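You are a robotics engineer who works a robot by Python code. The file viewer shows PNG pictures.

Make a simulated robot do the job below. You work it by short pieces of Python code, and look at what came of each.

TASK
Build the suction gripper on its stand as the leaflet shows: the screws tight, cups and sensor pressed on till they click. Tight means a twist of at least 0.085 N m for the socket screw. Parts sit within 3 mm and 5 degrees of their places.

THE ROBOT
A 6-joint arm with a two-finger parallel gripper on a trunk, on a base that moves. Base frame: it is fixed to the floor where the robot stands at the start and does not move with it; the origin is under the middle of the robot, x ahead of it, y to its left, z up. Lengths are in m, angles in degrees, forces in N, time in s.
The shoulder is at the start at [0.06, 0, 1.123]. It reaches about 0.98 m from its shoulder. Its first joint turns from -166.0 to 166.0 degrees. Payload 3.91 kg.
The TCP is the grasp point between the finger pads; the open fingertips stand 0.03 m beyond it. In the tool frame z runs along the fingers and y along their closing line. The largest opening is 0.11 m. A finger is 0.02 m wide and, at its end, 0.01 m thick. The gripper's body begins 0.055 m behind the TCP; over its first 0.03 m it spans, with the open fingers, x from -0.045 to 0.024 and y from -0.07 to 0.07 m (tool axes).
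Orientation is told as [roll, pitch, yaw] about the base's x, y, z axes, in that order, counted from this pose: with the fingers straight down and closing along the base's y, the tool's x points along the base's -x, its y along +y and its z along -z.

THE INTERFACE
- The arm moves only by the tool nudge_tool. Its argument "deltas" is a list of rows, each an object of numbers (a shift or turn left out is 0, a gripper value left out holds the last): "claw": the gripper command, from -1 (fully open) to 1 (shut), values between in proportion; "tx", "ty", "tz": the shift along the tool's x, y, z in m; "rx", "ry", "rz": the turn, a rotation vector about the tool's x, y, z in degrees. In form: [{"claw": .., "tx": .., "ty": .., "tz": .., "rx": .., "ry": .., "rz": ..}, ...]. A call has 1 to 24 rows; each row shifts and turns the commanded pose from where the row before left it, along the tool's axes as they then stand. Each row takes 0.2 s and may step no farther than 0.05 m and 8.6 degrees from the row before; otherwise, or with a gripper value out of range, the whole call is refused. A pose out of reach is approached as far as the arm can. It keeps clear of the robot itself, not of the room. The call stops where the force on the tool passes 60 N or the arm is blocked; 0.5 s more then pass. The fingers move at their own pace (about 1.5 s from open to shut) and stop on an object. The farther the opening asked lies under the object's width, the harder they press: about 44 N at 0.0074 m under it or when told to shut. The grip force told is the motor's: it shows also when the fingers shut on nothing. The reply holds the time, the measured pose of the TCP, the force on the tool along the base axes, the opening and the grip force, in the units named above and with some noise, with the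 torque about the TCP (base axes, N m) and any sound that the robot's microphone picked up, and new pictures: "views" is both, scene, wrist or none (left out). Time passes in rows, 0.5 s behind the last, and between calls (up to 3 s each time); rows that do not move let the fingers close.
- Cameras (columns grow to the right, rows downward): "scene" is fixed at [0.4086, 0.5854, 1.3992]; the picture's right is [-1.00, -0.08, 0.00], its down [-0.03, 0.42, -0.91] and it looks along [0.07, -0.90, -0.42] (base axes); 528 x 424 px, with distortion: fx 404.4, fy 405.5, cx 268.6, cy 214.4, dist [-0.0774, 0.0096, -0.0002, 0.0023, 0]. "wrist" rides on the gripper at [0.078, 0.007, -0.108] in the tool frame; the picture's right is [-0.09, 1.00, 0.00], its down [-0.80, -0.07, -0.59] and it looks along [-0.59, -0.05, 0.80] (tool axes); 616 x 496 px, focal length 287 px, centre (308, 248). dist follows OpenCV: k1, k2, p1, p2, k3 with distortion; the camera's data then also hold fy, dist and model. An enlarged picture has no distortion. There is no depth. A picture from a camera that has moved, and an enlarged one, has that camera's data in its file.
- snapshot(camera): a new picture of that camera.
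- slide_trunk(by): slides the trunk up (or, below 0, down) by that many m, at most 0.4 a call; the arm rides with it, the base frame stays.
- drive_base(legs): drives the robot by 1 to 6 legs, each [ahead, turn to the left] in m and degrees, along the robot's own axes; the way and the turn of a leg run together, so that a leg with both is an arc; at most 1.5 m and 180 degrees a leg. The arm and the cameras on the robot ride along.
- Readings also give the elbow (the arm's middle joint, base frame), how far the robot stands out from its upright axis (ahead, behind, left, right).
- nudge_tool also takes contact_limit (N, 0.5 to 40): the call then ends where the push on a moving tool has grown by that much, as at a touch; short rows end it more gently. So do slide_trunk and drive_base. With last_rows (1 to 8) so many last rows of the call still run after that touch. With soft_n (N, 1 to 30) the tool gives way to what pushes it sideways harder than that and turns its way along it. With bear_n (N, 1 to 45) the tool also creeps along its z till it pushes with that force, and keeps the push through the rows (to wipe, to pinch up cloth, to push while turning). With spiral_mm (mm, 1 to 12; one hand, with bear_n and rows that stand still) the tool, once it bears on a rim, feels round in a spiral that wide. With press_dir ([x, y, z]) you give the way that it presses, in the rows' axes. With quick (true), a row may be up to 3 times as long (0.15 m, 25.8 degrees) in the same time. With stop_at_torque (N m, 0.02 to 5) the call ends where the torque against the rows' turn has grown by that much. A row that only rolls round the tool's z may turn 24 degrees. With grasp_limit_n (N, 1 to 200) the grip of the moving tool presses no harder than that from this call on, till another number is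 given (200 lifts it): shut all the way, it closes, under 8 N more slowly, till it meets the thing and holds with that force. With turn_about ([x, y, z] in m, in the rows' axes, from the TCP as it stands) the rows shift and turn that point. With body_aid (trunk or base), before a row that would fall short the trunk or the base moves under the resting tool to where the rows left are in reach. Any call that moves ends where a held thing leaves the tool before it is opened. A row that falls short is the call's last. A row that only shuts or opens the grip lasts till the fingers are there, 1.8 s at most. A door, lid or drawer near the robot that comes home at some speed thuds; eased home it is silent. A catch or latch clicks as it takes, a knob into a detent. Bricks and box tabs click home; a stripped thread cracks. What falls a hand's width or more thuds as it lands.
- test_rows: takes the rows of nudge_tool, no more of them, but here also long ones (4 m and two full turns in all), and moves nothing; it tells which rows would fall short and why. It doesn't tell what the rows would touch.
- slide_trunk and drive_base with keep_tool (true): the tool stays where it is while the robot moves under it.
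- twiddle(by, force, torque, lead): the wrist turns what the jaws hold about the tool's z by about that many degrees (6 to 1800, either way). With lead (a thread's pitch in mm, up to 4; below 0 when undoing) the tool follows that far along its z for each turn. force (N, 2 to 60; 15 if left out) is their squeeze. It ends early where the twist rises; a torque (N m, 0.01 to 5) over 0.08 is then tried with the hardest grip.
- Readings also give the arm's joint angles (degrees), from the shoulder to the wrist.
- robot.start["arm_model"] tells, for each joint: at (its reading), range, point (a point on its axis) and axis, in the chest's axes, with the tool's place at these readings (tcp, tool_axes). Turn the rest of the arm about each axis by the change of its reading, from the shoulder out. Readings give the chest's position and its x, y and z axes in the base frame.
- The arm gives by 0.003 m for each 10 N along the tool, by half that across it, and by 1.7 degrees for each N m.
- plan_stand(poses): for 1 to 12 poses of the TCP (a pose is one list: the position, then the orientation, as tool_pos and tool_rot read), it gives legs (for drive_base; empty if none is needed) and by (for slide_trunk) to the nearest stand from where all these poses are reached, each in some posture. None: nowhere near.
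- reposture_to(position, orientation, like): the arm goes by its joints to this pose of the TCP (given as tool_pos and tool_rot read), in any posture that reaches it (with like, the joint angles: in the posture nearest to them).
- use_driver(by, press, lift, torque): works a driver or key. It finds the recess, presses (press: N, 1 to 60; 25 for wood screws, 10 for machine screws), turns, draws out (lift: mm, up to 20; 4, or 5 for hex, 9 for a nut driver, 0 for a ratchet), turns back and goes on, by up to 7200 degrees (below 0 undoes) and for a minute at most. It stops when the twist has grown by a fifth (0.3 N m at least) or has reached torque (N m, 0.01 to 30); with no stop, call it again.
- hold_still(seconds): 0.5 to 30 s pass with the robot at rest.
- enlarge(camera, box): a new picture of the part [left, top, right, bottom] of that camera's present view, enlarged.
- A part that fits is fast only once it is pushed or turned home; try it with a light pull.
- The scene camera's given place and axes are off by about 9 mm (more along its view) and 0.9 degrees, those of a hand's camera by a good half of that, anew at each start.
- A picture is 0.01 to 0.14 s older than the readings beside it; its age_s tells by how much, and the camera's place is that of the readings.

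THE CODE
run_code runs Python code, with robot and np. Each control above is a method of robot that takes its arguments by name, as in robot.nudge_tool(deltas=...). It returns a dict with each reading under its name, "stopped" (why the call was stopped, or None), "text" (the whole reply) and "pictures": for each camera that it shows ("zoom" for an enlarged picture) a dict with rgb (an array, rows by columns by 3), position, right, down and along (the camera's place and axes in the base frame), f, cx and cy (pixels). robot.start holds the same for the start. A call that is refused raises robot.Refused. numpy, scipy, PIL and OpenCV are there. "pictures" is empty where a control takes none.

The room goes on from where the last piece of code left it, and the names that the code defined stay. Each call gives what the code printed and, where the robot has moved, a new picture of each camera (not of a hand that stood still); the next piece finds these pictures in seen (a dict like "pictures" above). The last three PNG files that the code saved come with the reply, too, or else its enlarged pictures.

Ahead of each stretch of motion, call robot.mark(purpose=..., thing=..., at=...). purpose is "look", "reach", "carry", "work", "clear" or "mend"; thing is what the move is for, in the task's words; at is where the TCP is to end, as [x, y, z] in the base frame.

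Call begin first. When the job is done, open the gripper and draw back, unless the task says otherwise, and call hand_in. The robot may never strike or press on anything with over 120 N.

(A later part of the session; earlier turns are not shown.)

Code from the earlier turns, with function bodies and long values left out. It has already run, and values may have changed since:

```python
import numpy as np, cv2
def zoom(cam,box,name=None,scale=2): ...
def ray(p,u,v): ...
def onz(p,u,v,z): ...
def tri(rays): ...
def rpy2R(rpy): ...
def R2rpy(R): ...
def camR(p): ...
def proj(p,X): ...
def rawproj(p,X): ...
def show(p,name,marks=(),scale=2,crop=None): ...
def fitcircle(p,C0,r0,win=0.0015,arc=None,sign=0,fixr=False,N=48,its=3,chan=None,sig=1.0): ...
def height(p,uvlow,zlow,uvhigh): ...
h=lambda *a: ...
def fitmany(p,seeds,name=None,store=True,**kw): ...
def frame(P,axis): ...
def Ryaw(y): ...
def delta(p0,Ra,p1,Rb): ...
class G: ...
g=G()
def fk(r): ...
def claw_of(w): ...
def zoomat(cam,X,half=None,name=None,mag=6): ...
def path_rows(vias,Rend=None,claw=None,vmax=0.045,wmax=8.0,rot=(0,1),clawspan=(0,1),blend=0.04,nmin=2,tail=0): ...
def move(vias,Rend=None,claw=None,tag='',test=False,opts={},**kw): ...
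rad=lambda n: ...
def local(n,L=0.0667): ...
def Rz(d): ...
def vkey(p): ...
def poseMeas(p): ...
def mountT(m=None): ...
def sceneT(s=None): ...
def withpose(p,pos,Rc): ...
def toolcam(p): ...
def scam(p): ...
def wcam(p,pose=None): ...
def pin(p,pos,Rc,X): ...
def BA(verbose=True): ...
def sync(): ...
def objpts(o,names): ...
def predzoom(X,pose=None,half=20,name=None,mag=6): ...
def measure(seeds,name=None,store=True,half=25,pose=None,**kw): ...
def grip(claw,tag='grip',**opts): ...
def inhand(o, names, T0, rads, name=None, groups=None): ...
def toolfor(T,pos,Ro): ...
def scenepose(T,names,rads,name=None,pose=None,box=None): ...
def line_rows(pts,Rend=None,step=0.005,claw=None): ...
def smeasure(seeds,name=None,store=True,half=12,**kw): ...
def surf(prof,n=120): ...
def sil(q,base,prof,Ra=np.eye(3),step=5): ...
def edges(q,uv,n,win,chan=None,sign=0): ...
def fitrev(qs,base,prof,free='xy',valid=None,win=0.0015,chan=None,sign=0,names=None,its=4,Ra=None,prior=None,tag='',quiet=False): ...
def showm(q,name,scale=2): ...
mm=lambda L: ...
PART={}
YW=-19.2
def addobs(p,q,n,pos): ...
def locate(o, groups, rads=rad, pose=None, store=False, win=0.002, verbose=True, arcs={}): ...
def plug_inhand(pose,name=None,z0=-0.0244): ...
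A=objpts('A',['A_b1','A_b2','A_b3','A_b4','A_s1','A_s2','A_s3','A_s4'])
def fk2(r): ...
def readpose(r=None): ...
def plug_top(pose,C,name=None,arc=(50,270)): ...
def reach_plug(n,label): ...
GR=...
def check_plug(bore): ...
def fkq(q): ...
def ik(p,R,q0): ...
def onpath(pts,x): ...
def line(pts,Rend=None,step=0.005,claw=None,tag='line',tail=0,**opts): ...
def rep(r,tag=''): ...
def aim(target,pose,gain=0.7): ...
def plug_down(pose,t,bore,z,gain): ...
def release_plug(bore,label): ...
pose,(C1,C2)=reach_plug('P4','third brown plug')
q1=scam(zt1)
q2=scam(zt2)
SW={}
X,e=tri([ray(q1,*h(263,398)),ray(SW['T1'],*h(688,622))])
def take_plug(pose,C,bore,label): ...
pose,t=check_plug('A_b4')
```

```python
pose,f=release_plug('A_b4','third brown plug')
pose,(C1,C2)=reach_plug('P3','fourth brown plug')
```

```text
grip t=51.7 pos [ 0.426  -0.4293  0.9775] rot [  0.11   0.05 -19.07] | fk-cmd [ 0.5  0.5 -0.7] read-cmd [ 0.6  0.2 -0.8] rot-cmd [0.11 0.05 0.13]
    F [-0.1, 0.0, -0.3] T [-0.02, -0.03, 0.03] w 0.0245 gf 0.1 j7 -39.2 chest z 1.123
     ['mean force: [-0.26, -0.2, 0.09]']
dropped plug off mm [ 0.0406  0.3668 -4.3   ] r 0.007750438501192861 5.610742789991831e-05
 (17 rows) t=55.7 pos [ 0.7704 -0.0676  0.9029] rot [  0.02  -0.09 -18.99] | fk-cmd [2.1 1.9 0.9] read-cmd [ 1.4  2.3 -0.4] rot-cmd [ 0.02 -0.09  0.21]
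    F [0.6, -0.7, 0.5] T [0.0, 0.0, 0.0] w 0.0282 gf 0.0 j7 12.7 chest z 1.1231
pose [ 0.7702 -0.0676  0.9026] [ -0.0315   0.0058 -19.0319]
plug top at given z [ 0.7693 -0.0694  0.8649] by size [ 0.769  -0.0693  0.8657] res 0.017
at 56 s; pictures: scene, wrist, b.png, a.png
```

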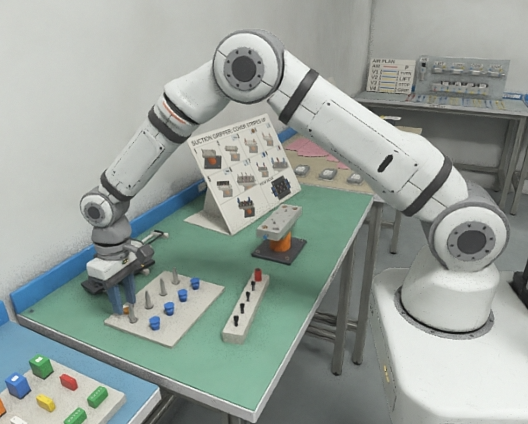

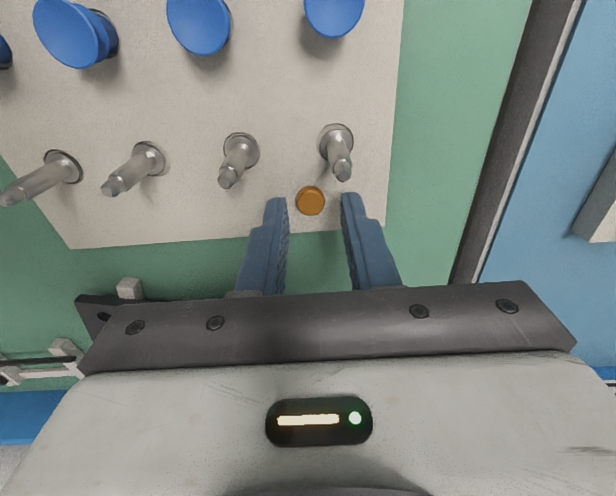

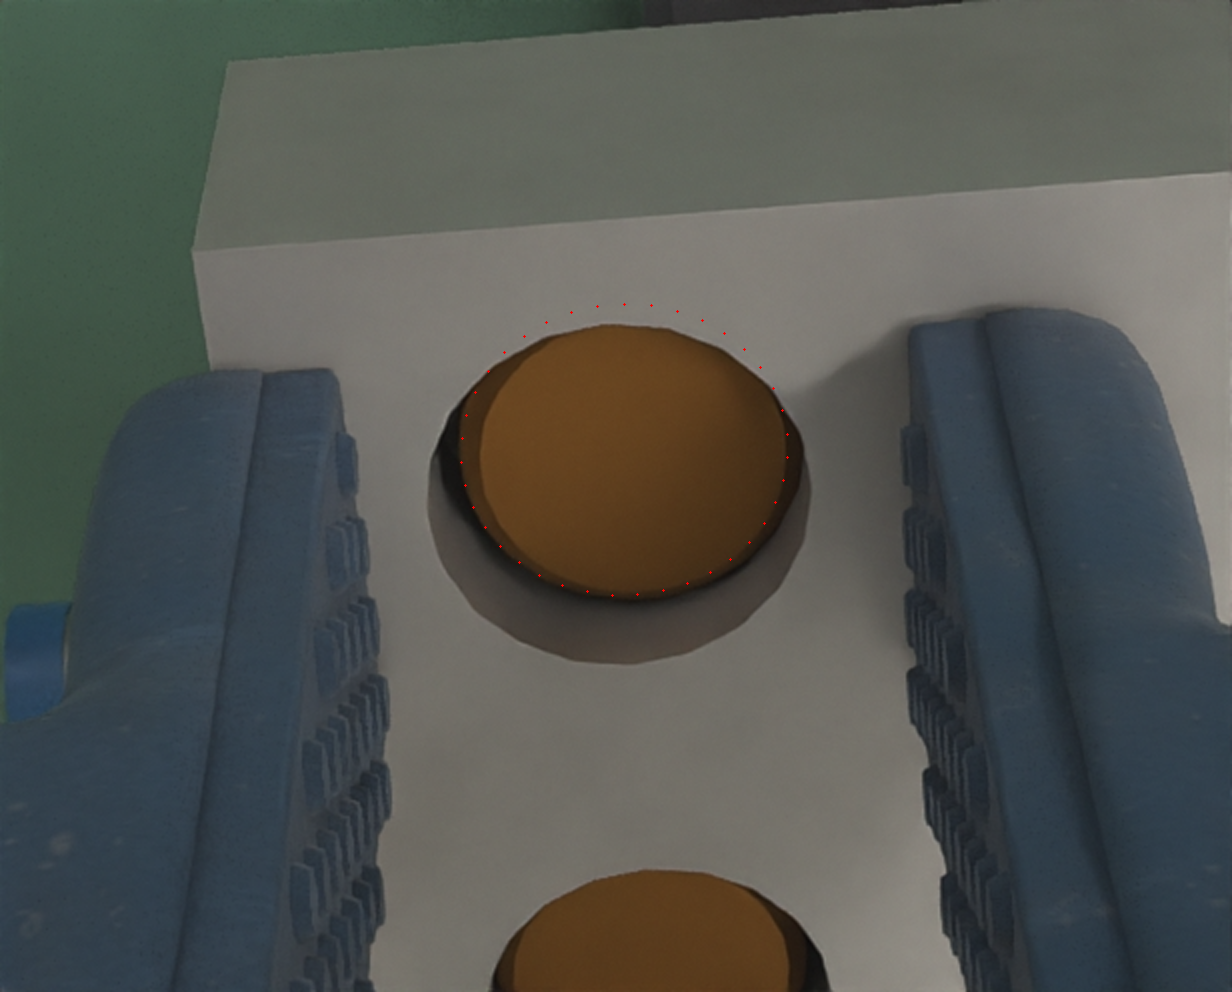

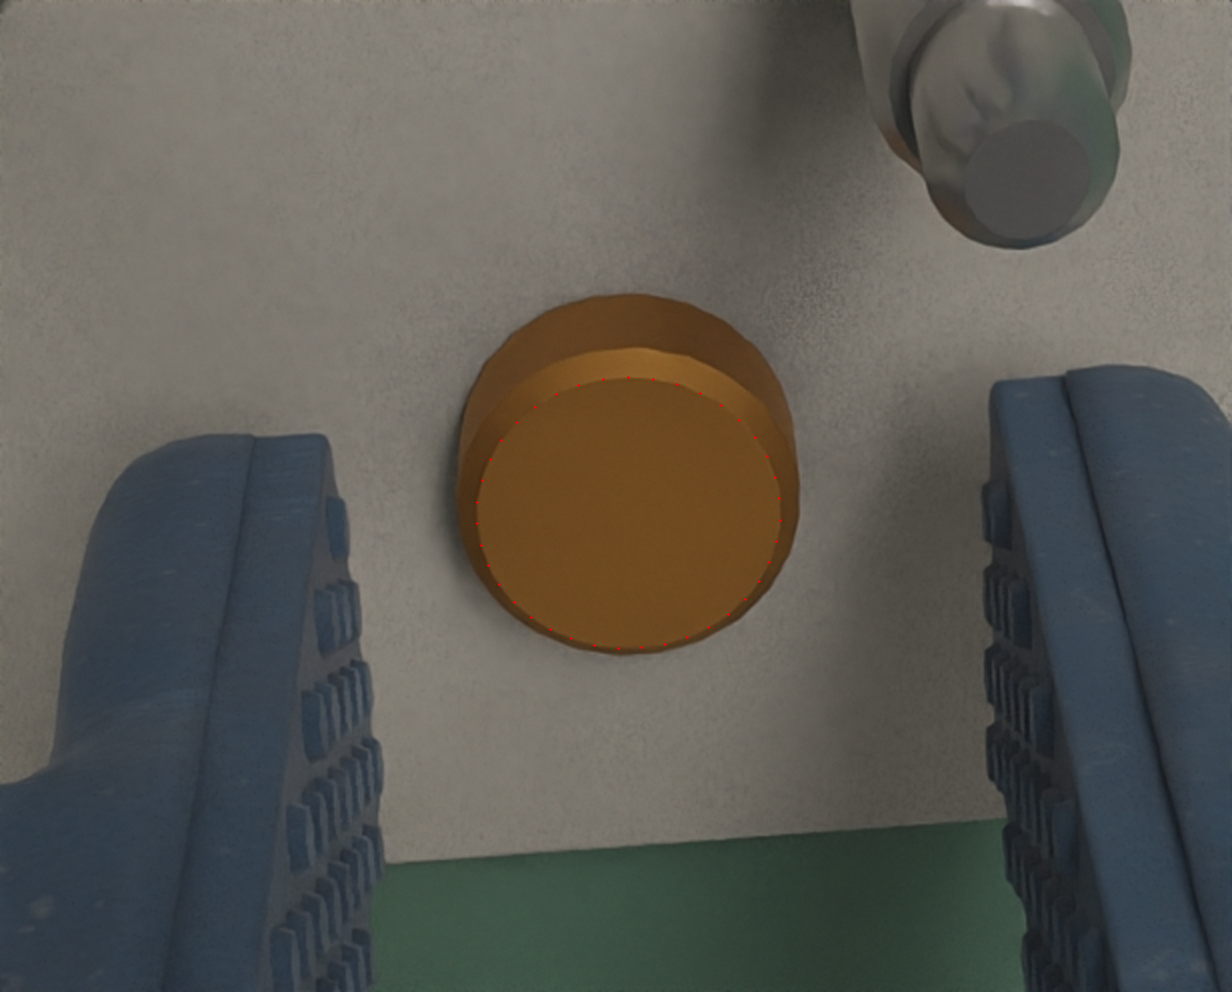

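```python
GR['A_b2']=[['A_s1','A_s2'],['A_s3','A_s4']]
take_plug(pose,(C1+2*C2)/3,'A_b2','fourth brown plug')
pose,t=check_plug('A_b2')
```

```text
line (3 rows) t=56.7 pos [ 0.7692 -0.0707  0.8927] rot [  0.02  -0.07 -19.09] | fk-cmd [1.7 0.2 1.2] read-cmd [ 2.1 -0.3 -0.9] rot-cmd [ 0.02 -0.07  0.11]
    F [0.0, -0.6, -0.1] T [-0.02, 0.02, 0.02] w 0.0282 gf 0.1 j7 12.5 chest z 1.123
grip t=58.1 pos [ 0.769  -0.0696  0.8922] rot [ -0.03   0.11 -18.99] | fk-cmd [1.5 1.3 0.8] read-cmd [ 2.2  0.2 -0.8] rot-cmd [-0.03  0.11  0.21]
    F [0.2, -0.4, 1.0] T [-0.02, 0.01, 0.0] w 0.0154 gf 21.1 j7 12.5 chest z 1.1231
     ['mean force: [0.04, -0.04, 0.15]']
 (15 rows) t=61.6 pos [ 0.4692 -0.3037  0.9852] rot [ -0.05   0.03 -19.02] | fk-cmd [ 0.4 -0.4 -0.3] read-cmd [-0.5  0.5 -0.7] rot-cmd [-0.05  0.03  0.18]
    F [0.7, 0.6, 0.7] T [0.05, -0.01, -0.02] w 0.0154 gf 21.7 j7 -25.3 chest z 1.1231
located [ 0.4686 -0.3039  0.9851] [ -0.04   0.07 -19.06] shift [-0.55 -0.47  0.16] [-0.01  0.01 -0.01] n 4 cost 0.7
in tool [ 0.5349 -0.0769 26.5007] [ 0.3592 -0.0827 26.8057] res 2.076833613400865e-05 off bore mm [-0.6245 -0.6441 11.9135]
at 62 s; pictures: scene, wrist, a.png
```

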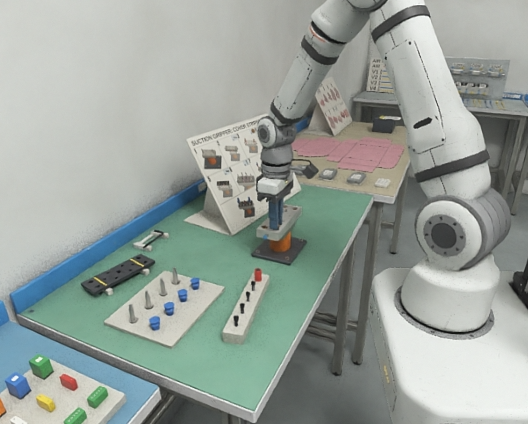

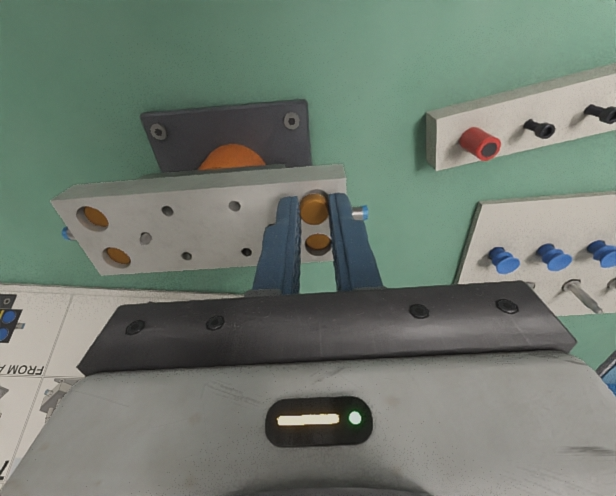

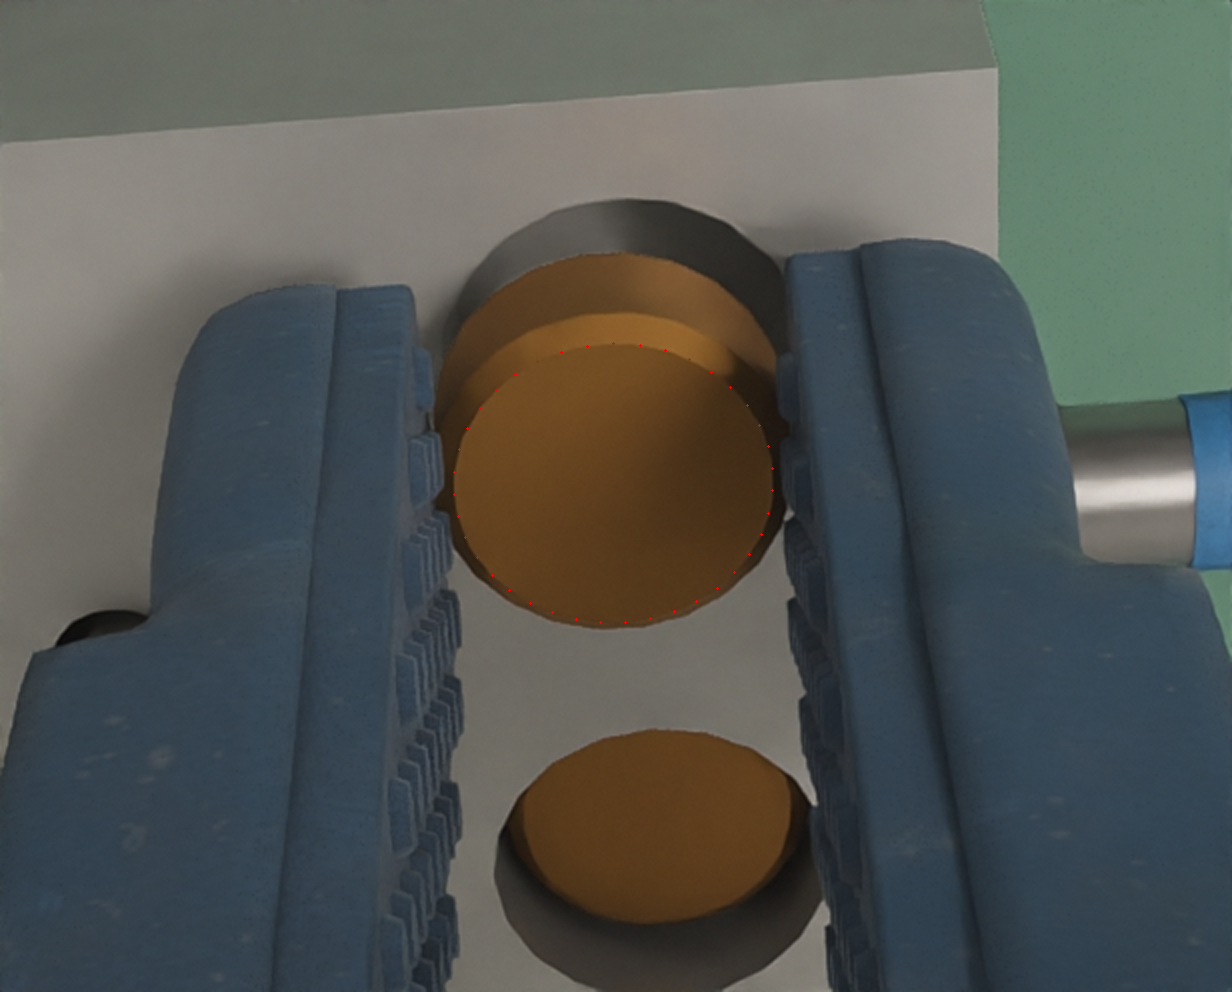

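```python
r=plug_down(pose,t,'A_b2',0.9777,0.6)
pose,t=check_plug('A_b2')
```

```text
line (2 rows) t=62.4 pos [ 0.4697 -0.303   0.9782] rot [ -0.05   0.04 -19.01] | fk-cmd [ 0.3 -0.1  0.2] read-cmd [ 0.5  0.  -0.4] rot-cmd [-0.05  0.04  0.19]
    F [-0.6, -0.5, 0.6] T [0.01, 0.0, -0.01] w 0.0154 gf 21.0 j7 -25.2 chest z 1.1231
located [ 0.4692 -0.3028  0.9776] [ -0.03   0.08 -19.06] shift [-0.54  0.24 -0.42] [-0.    0.01 -0.03] n 4 cost 0.9
in tool [ 0.5332 -0.0771 26.5008] [ 0.3249 -0.084  26.8624] res 1.6657442647066353e-05 off bore mm [0.0389 0.5384 4.4187]
at 62 s; pictures: scene, wrist, a.png
```

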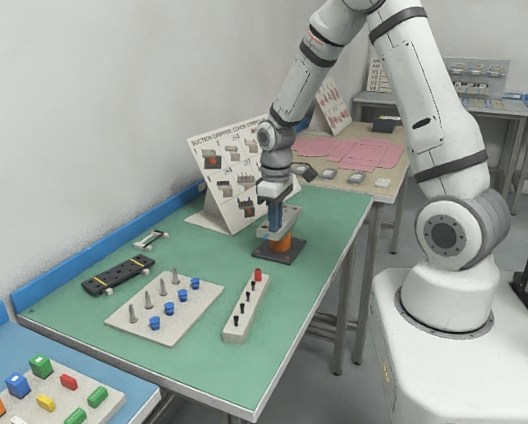

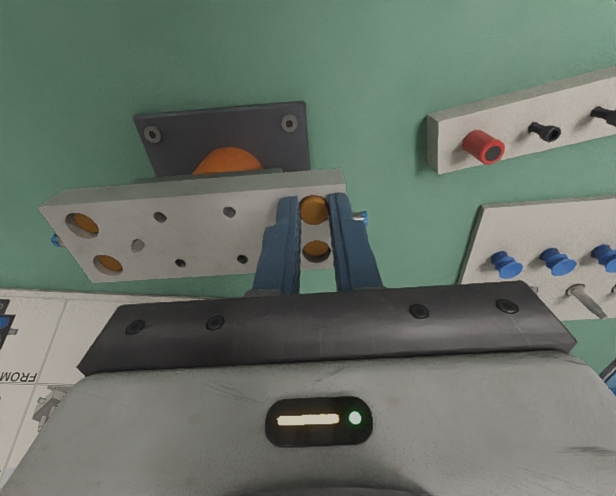

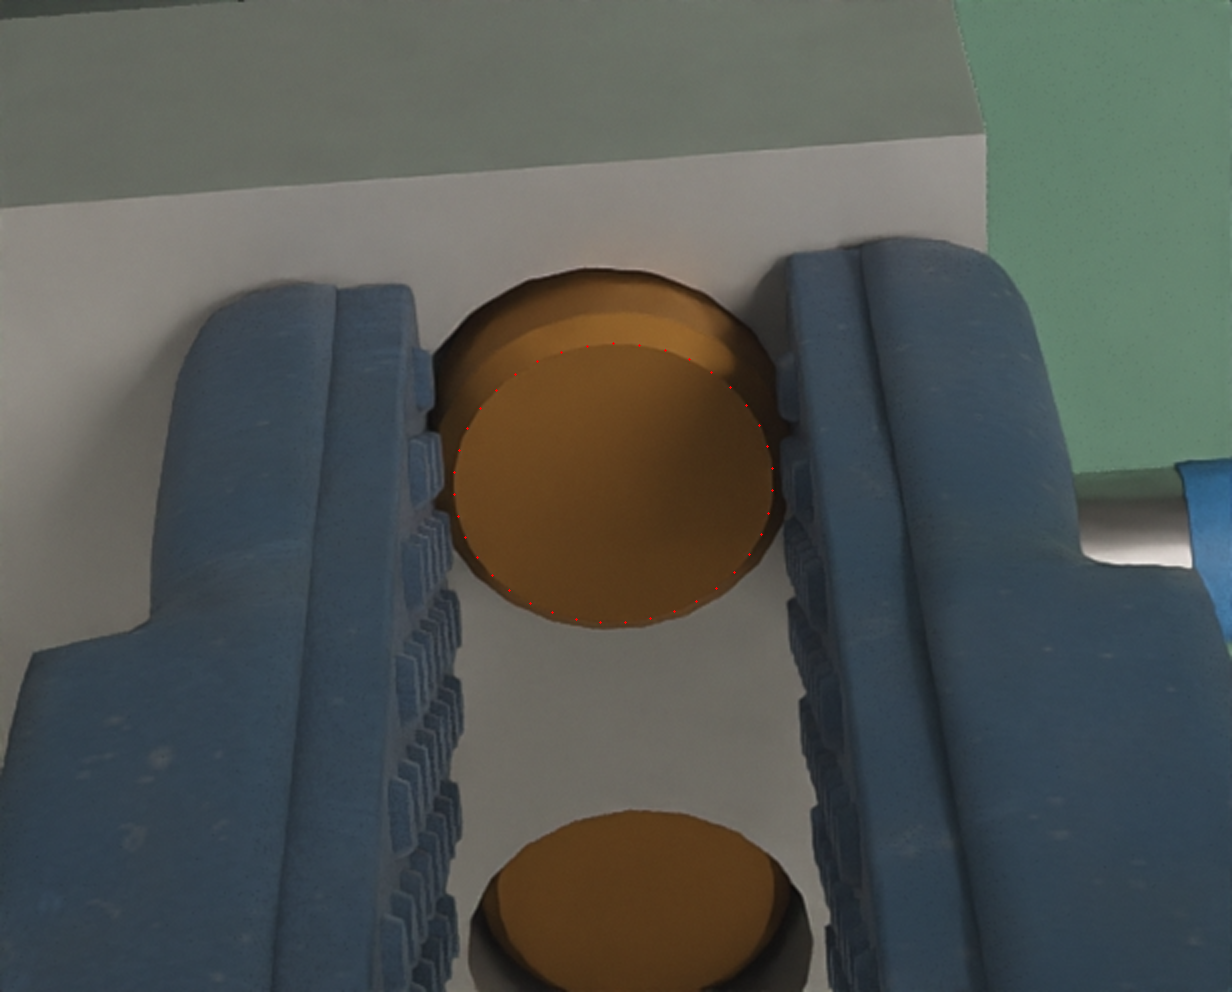

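```python
pose,f=release_plug('A_b2','fourth brown plug')
STEM=mm([(8.25,-43),(8.25,-40),(5,-40),(5,-11),(4.4,-9.5),(3.5,-9.5),(3.5,-2.5),(2.25,0)])
def stem_fit(pose,C,name='a.png',free='xy',zmax=0):
    p,q=predzoom(np.array([C,C-[0,0,0.043]]),pose=pose,half=22)
    best=None
    for dx in [-0.0015,0,0.0015]:
        for dy in [-0.0015,0,0.0015]:
            f=fitcircle(q,C+[dx,dy,0],0.00225,win=0.0009,N=32,fixr=True)
            if best is None or f['res']<best['res']: best=f
    f=fitcircle(q,best['C'],0.00225,win=0.0004,N=48)
    print('tip',np.round(f['C'],5),'r %.2f res %.3f'%(f['r']*1000,f['res']*1000))
    c=fitcircle(q,f['C']-[0,0,0.040],0.00825,win=0.0007,arc=(90,230),fixr=True)
    print('collar',np.round(c['C'],5),'res %.3f'%(c['res']*1000))
    show(q,name,[(f['ring'],(255,0,0)),(c['ring'],(0,255,0))])
    return f['C'],c['C'],q
def reach_stem(n,label,zup=1.025):
    P=PART[n]
    robot.mark(purpose='reach',thing=label,at=[P[0],P[1],0.904])
    r=move([[g.p[0],g.p[1],zup],[P[0],P[1],0.995],[P[0],P[1],0.914]],Ryaw(YW),claw_of(0.024),clawspan=(0.2,1),blend=0.035)
    pose=readpose();print('pose',pose[0],R2rpy(pose[1]))
    return pose,stem_fit(pose,P)
pose,(Ct,Cc,q)=reach_stem('T4','first stem')
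```

```text
grip t=63.2 pos [ 0.4691 -0.3024  0.9779] rot [ -0.01   0.12 -19.01] | fk-cmd [-0.3  0.5 -0.1] read-cmd [ 0.5  0.2 -0.3] rot-cmd [-0.01  0.12  0.19]
    F [-0.3, -0.9, 0.1] T [0.02, -0.02, 0.03] w 0.0245 gf 0.1 j7 -25.2 chest z 1.123
     ['mean force: [0.18, 0.43, -0.11]']
dropped plug off mm [-0.2486  0.4287 -4.3   ] r 0.007744653573025864 0.00012425465646511216
 (11 rows) t=65.9 pos [ 0.6952 -0.187   0.9141] rot [ -0.07  -0.09 -19.12] | fk-cmd [-0.5 -0.1  0.1] read-cmd [-1.5  0.3 -1.8] rot-cmd [-0.07 -0.09  0.08]
    F [-0.2, -0.1, -0.5] T [-0.01, -0.03, 0.04] w 0.0245 gf 0.0 j7 0.0 chest z 1.1231
pose [ 0.695  -0.1868  0.9138] [ -0.0868  -0.1154 -19.1334]
tip [ 0.6953 -0.1869  0.8987] r 2.17 res 0.023
collar [ 0.6958 -0.1871  0.8587] res 0.028
at 66 s; pictures: scene, wrist, b.png, a.png
```

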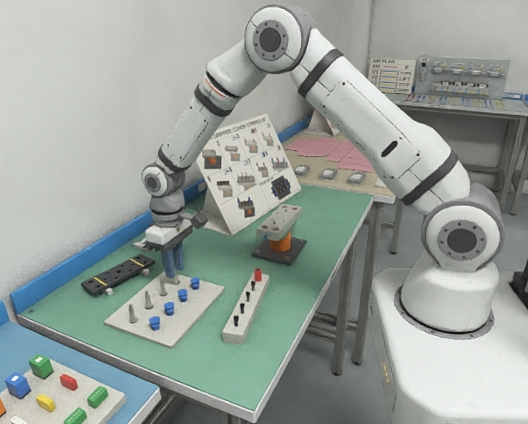

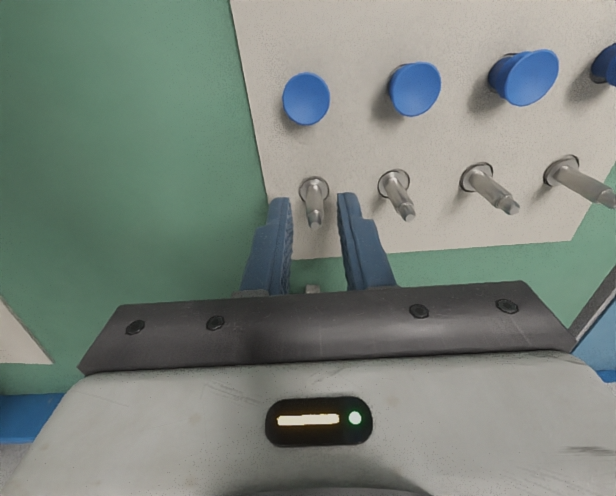

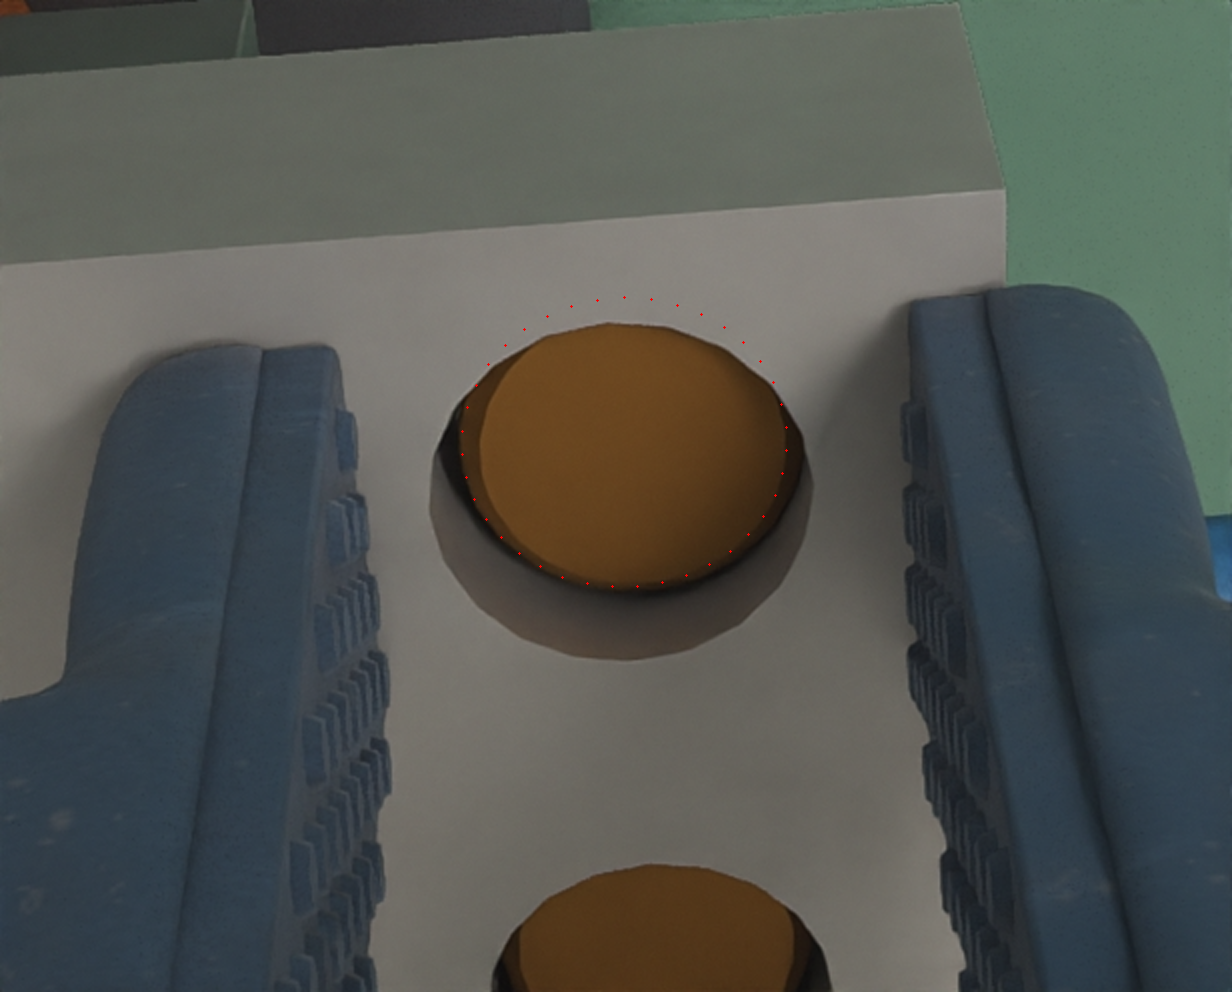

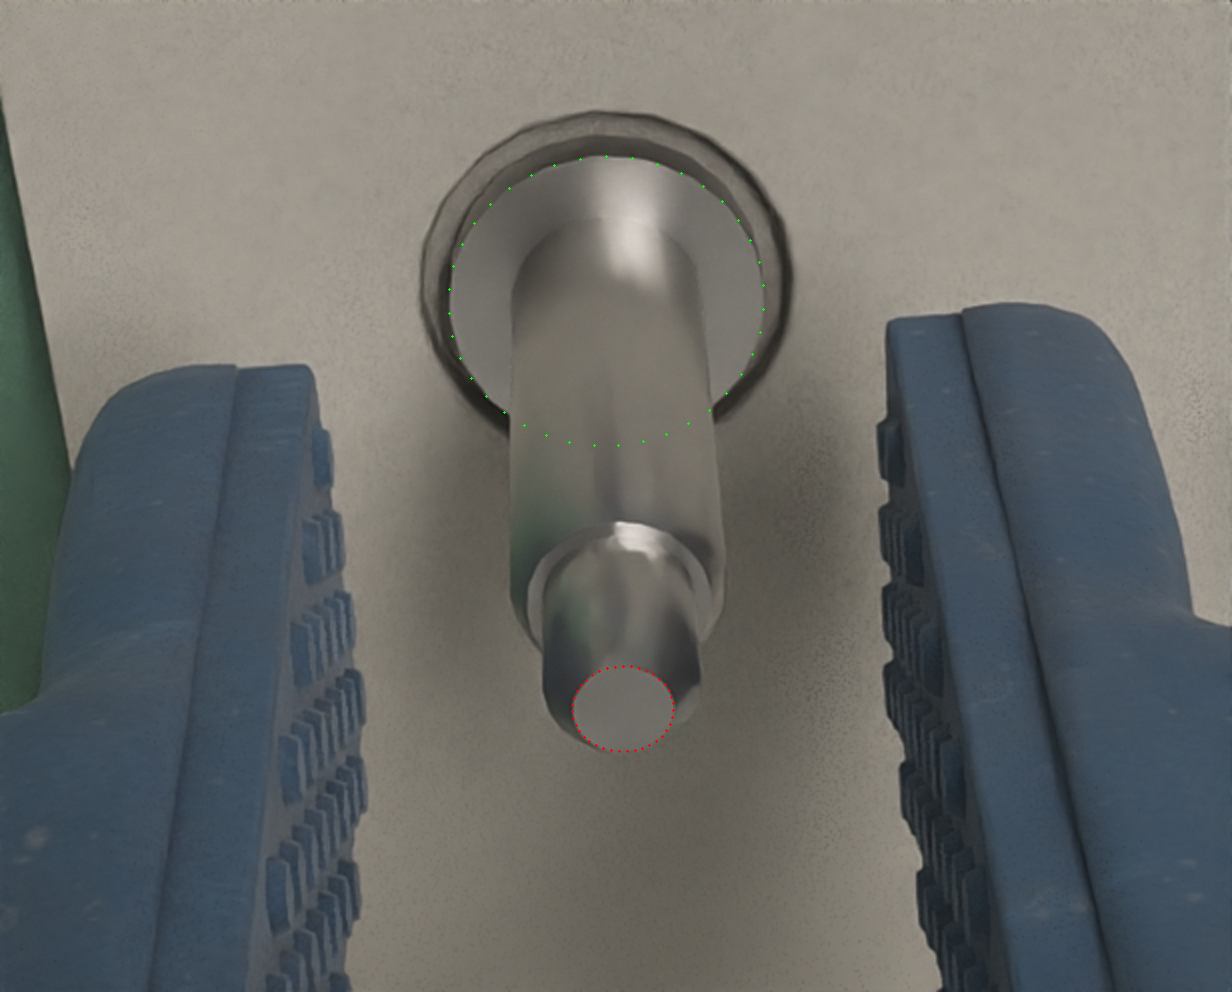

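```python
def take_stem(pose,C,bore,label):
    r=line([aim([C[0],C[1],0.904],pose,0.7)],Ryaw(YW),contact_limit=4)
    r=grip(1.0,grasp_limit_n=20)
    assert 0.008<r['gripper_width']<0.011
    g.zg=readpose()[0][2]
    T=A[bore]
    robot.mark(purpose='carry',thing=label+' onto its plug',at=[T[0],T[1],0.990])
    r=move([[g.p[0],g.p[1],1.01],[T[0],T[1],1.055],[T[0],T[1],0.9985]],Ryaw(YW),blend=0.035)
GS={'A_b3':[['A_s3','A_s4'],['A_s1','A_s2']],'A_b4':[['A_s3','A_s4'],['A_s1','A_s2']],'A_b1':[['A_s1','A_s2'],['A_s3','A_s4']],'A_b2':[['A_s1','A_s2'],['A_s3','A_s4']]}
def check_stem(bore):
    pose=locate('A',GS[bore])
    C=pose[0]+pose[1]@[0,0,g.zg-0.8987]
    Ct,Cc,q=stem_fit(pose,C)
    t=pose[1].T@(Cc-pose[0]);print('collar top in tool',t*1000,'off bore',(Cc-A[bore])*1000)
    return pose,t
take_stem(pose,(Ct+Cc)/2,'A_b3','first stem')
pose,t=check_stem('A_b3')
ps=zoomat('scene',np.array([pose[0]+[0,0,-0.04]])-g.sc[:3],name='b.png',mag=10)
```

```text
line (2 rows) t=66.8 pos [ 0.6962 -0.1863  0.9041] rot [ -0.07  -0.08 -19.02] | fk-cmd [ 0.2  0.8 -0. ] read-cmd [ 0.2  1.8 -1. ] rot-cmd [-0.07 -0.08  0.18]
    F [1.0, 1.3, 0.0] T [-0.03, 0.01, -0.01] w 0.0245 gf 0.1 j7 0.0 chest z 1.1231
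grip t=68.1 pos [ 0.6962 -0.1863  0.9042] rot [ -0.07  -0.09 -19.02] | fk-cmd [0.2 0.8 0. ] read-cmd [-0.1  1.7 -0.9] rot-cmd [-0.07 -0.09  0.18]
    F [-0.6, 1.3, 0.8] T [-0.03, 0.01, -0.03] w 0.0088 gf 24.3 j7 0.0 chest z 1.1231
     ['mean force: [-0.13, 0.04, 0.55]']
 (14 rows) t=71.3 pos [ 0.4528 -0.4398  0.9972] rot [ -0.     0.02 -19.09] | fk-cmd [-0.2 -0.1 -1.3] read-cmd [ 1.  -0.  -1.7] rot-cmd [-0.    0.02  0.11]
    F [-0.6, 1.3, -0.3] T [0.02, -0.01, -0.02] w 0.0088 gf 24.3 j7 -37.2 chest z 1.1231
located [ 0.4531 -0.4398  0.9976] [ -0.03  -0.02 -19.13] shift [-0.04 -0.23  0.24] [ 0.01 -0.01 -0.02] n 4 cost 0.3
tip [ 0.453  -0.4398  0.9922] r 2.19 res 0.027
collar [ 0.4533 -0.4399  0.9522] res 0.035
collar top in tool [-0.1519 -0.0922 45.3615] off bore [ 0.2841 -0.2541  5.8672]
at 71 s; pictures: scene, wrist, a.png, b.png
```

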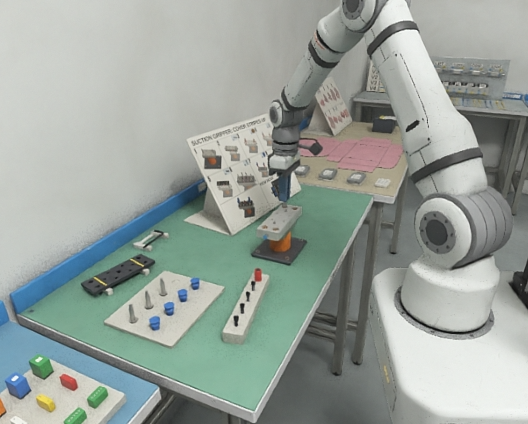

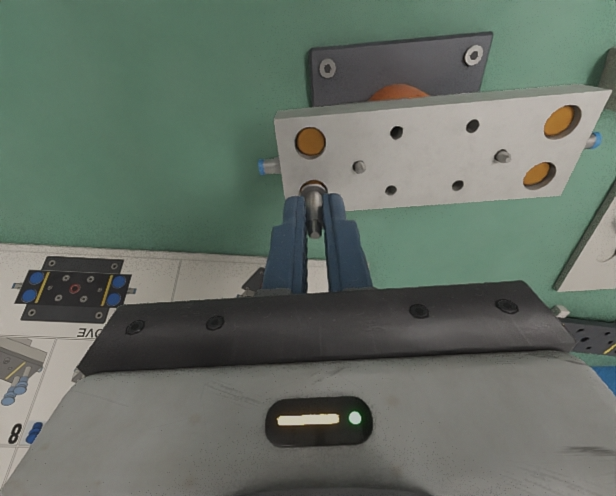

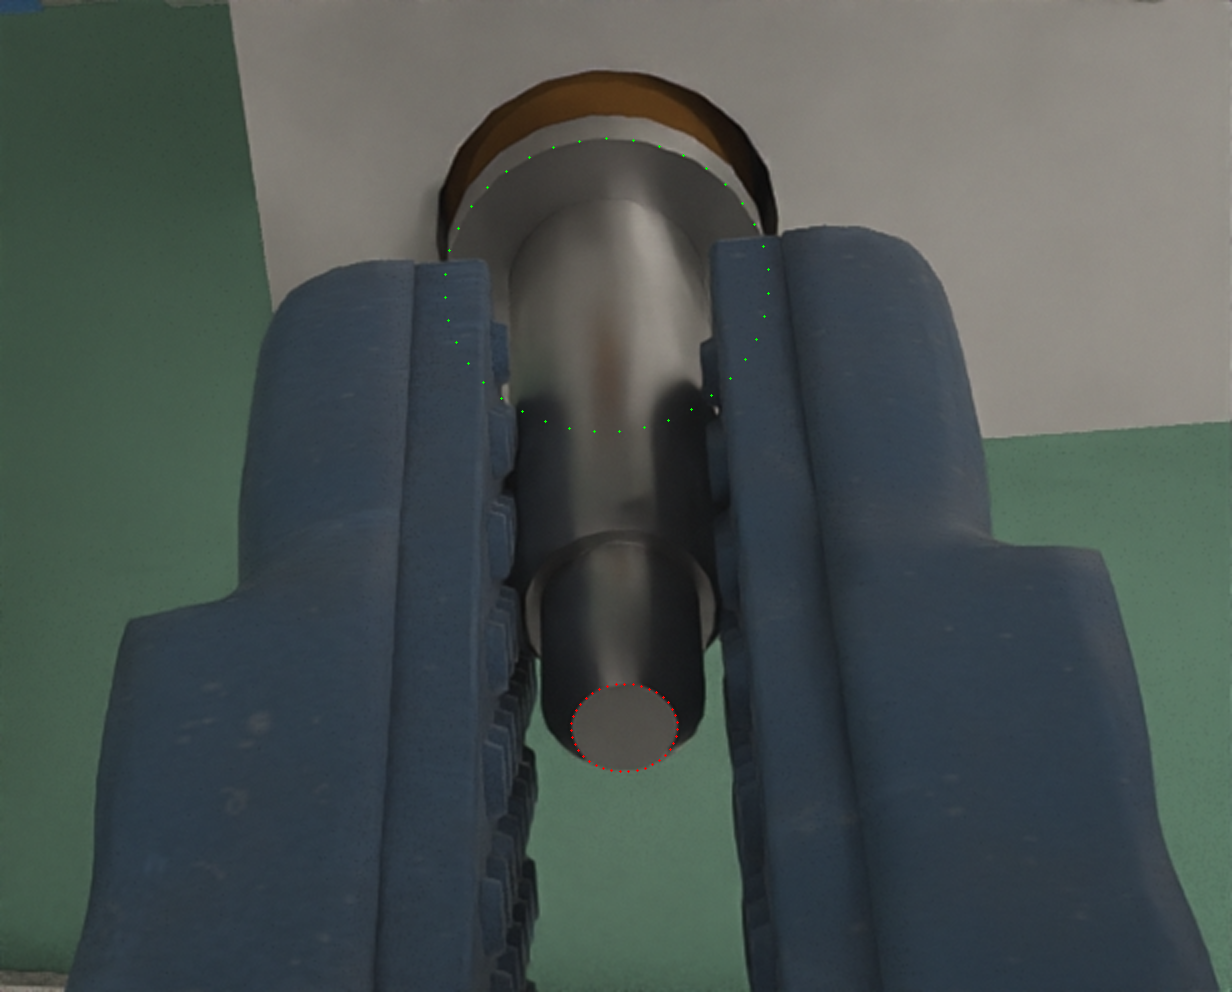

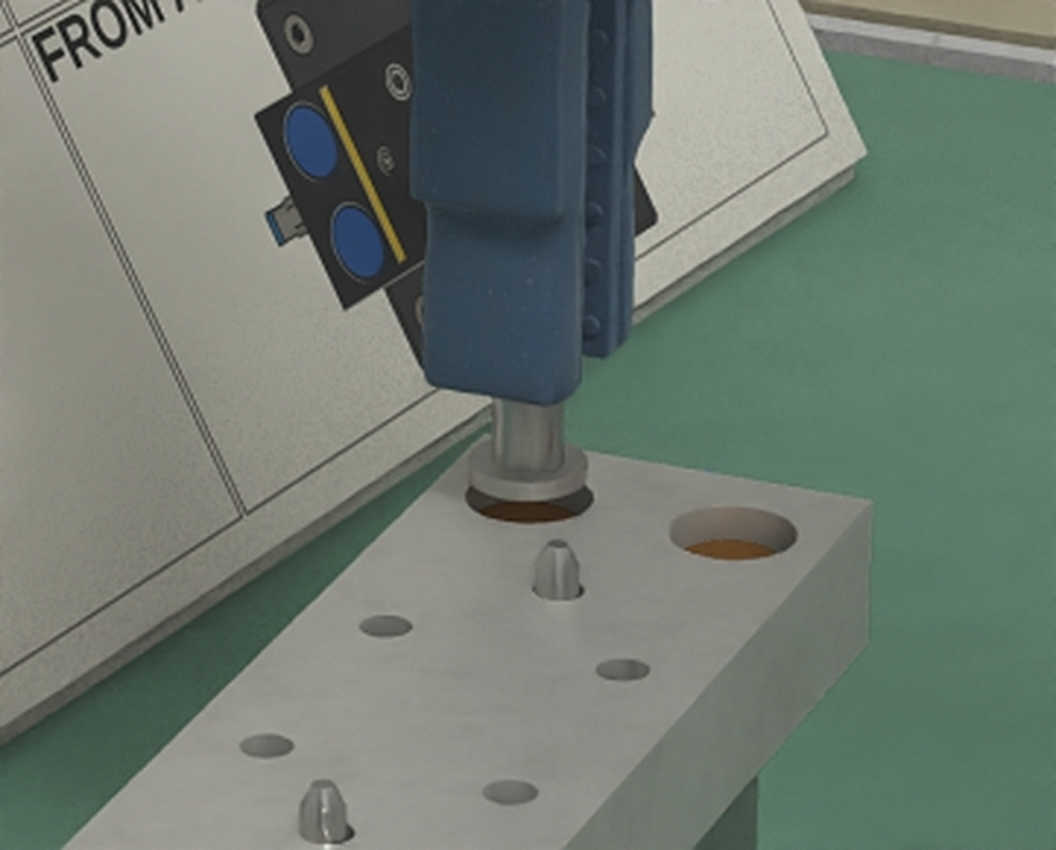

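```python
def stem_down(pose,t,bore,gain=0.7):
    T=A[bore];tp=T-pose[1]@(t+[0.0002,0,0])
    zc=T[2]-0.0012+t[2]
    return line([aim([tp[0],tp[1],zc+0.0058],pose,gain),aim([tp[0],tp[1],zc],pose,gain)],Ryaw(YW),contact_limit=3,step=0.003)
r=stem_down(pose,t,'A_b3')
pose,t=check_stem('A_b3')
ps=zoomat('scene',np.array([pose[0]+[0,0,-0.04]])-g.sc[:3],name='b.png',mag=10)
```

```text
line (3 rows) t=72.3 pos [ 0.4525 -0.4392  0.992 ] rot [ -0.17  -0.22 -19.09] | fk-cmd [-0.5  0.3  0.9] read-cmd [-0.1  0.2 -0.9] rot-cmd [-0.17 -0.22  0.11]
    F [0.5, -0.9, 0.0] T [-0.05, -0.06, -0.02] w 0.0088 gf 24.8 j7 -37.2 chest z 1.1231
located [ 0.4525 -0.4387  0.9916] [ -0.12  -0.2  -19.13] shift [-0.32  0.23 -0.11] [ 0.01  0.01 -0.02] n 4 cost 0.4
tip [ 0.4523 -0.4387  0.9862] r 2.19 res 0.023
collar [ 0.4523 -0.4394  0.9463] res 0.079
collar top in tool [ 0.0988 -0.6201 45.3627] off bore [-0.6807  0.2761 -0.0902]
at 72 s; pictures: scene, wrist, a.png, b.png
```

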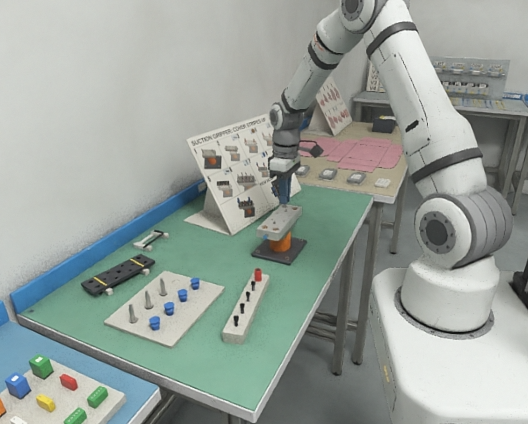

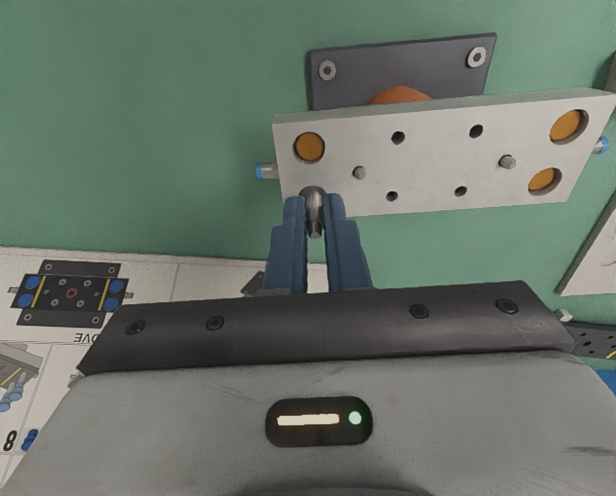

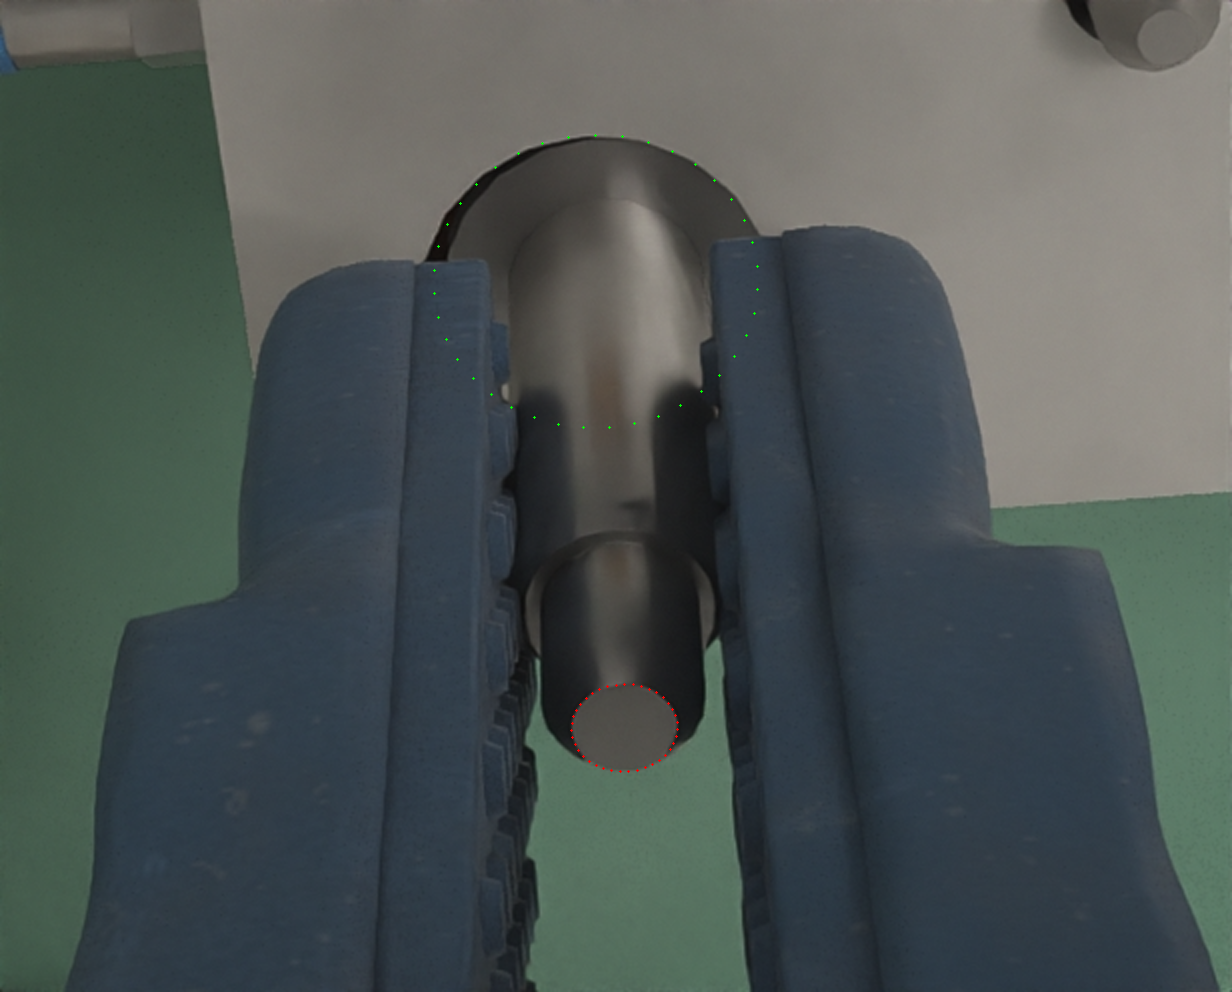

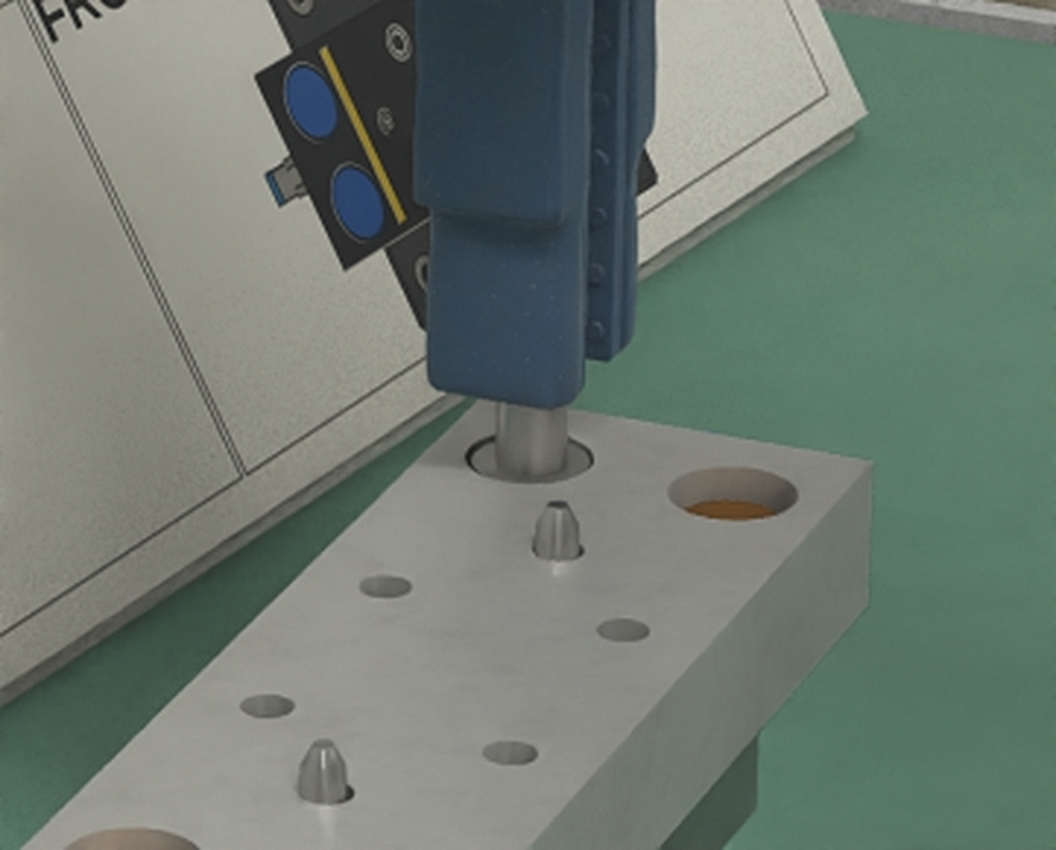

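```python
def release_stem(bore,label):
    robot.mark(purpose='clear',thing=label,at=[g.p[0],g.p[1],1.03])
    r=grip(claw_of(0.024))
    pose=locate('A',GS[bore],verbose=False)
    Ct,Cc,q=stem_fit(pose,A[bore]+[0,0,0.0395],'b.png')
    print('tip off mm',(Ct-A[bore])*1000)
    return np.linalg.norm((Ct-A[bore])[:2])<0.002
if release_stem('A_b3','first stem'):
    pose,(Ct,Cc,q)=reach_stem('T3','second stem',1.06)
```

```text
grip t=73.1 pos [ 0.452  -0.4386  0.9916] rot [ -0.12  -0.15 -19.09] | fk-cmd [-0.9  0.9  0.4] read-cmd [-1.7  1.  -1.7] rot-cmd [-0.12 -0.15  0.11]
    F [-0.2, 0.0, 0.6] T [-0.01, 0.0, 0.02] w 0.0236 gf 0.1 j7 -37.2 chest z 1.123
     ['mean force: [0.02, -0.71, 0.11]']
tip [ 0.452  -0.4391  0.9858] r 2.19 res 0.034
collar [ 0.4524 -0.4395  0.9458] res 0.112
tip off mm [-0.9572  0.617  39.5   ]
 (15 rows) t=76.6 pos [ 0.7117 -0.1403  0.9129] rot [ -0.13   0.01 -19.14] | fk-cmd [ 0.7  0.6 -1.1] read-cmd [ 0.7  0.4 -0.5] rot-cmd [-0.13  0.01  0.06]
    F [-0.7, 0.1, 0.3] T [-0.04, -0.01, -0.02] w 0.0236 gf 0.0 j7 5.1 chest z 1.1231
pose [ 0.712  -0.1404  0.9129] [ -0.1509  -0.0534 -19.1469]
tip [ 0.7104 -0.1404  0.8987] r 2.17 res 0.028
collar [ 0.7106 -0.1408  0.8587] res 0.102
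at 77 s; pictures: scene, wrist, b.png, a.png
```

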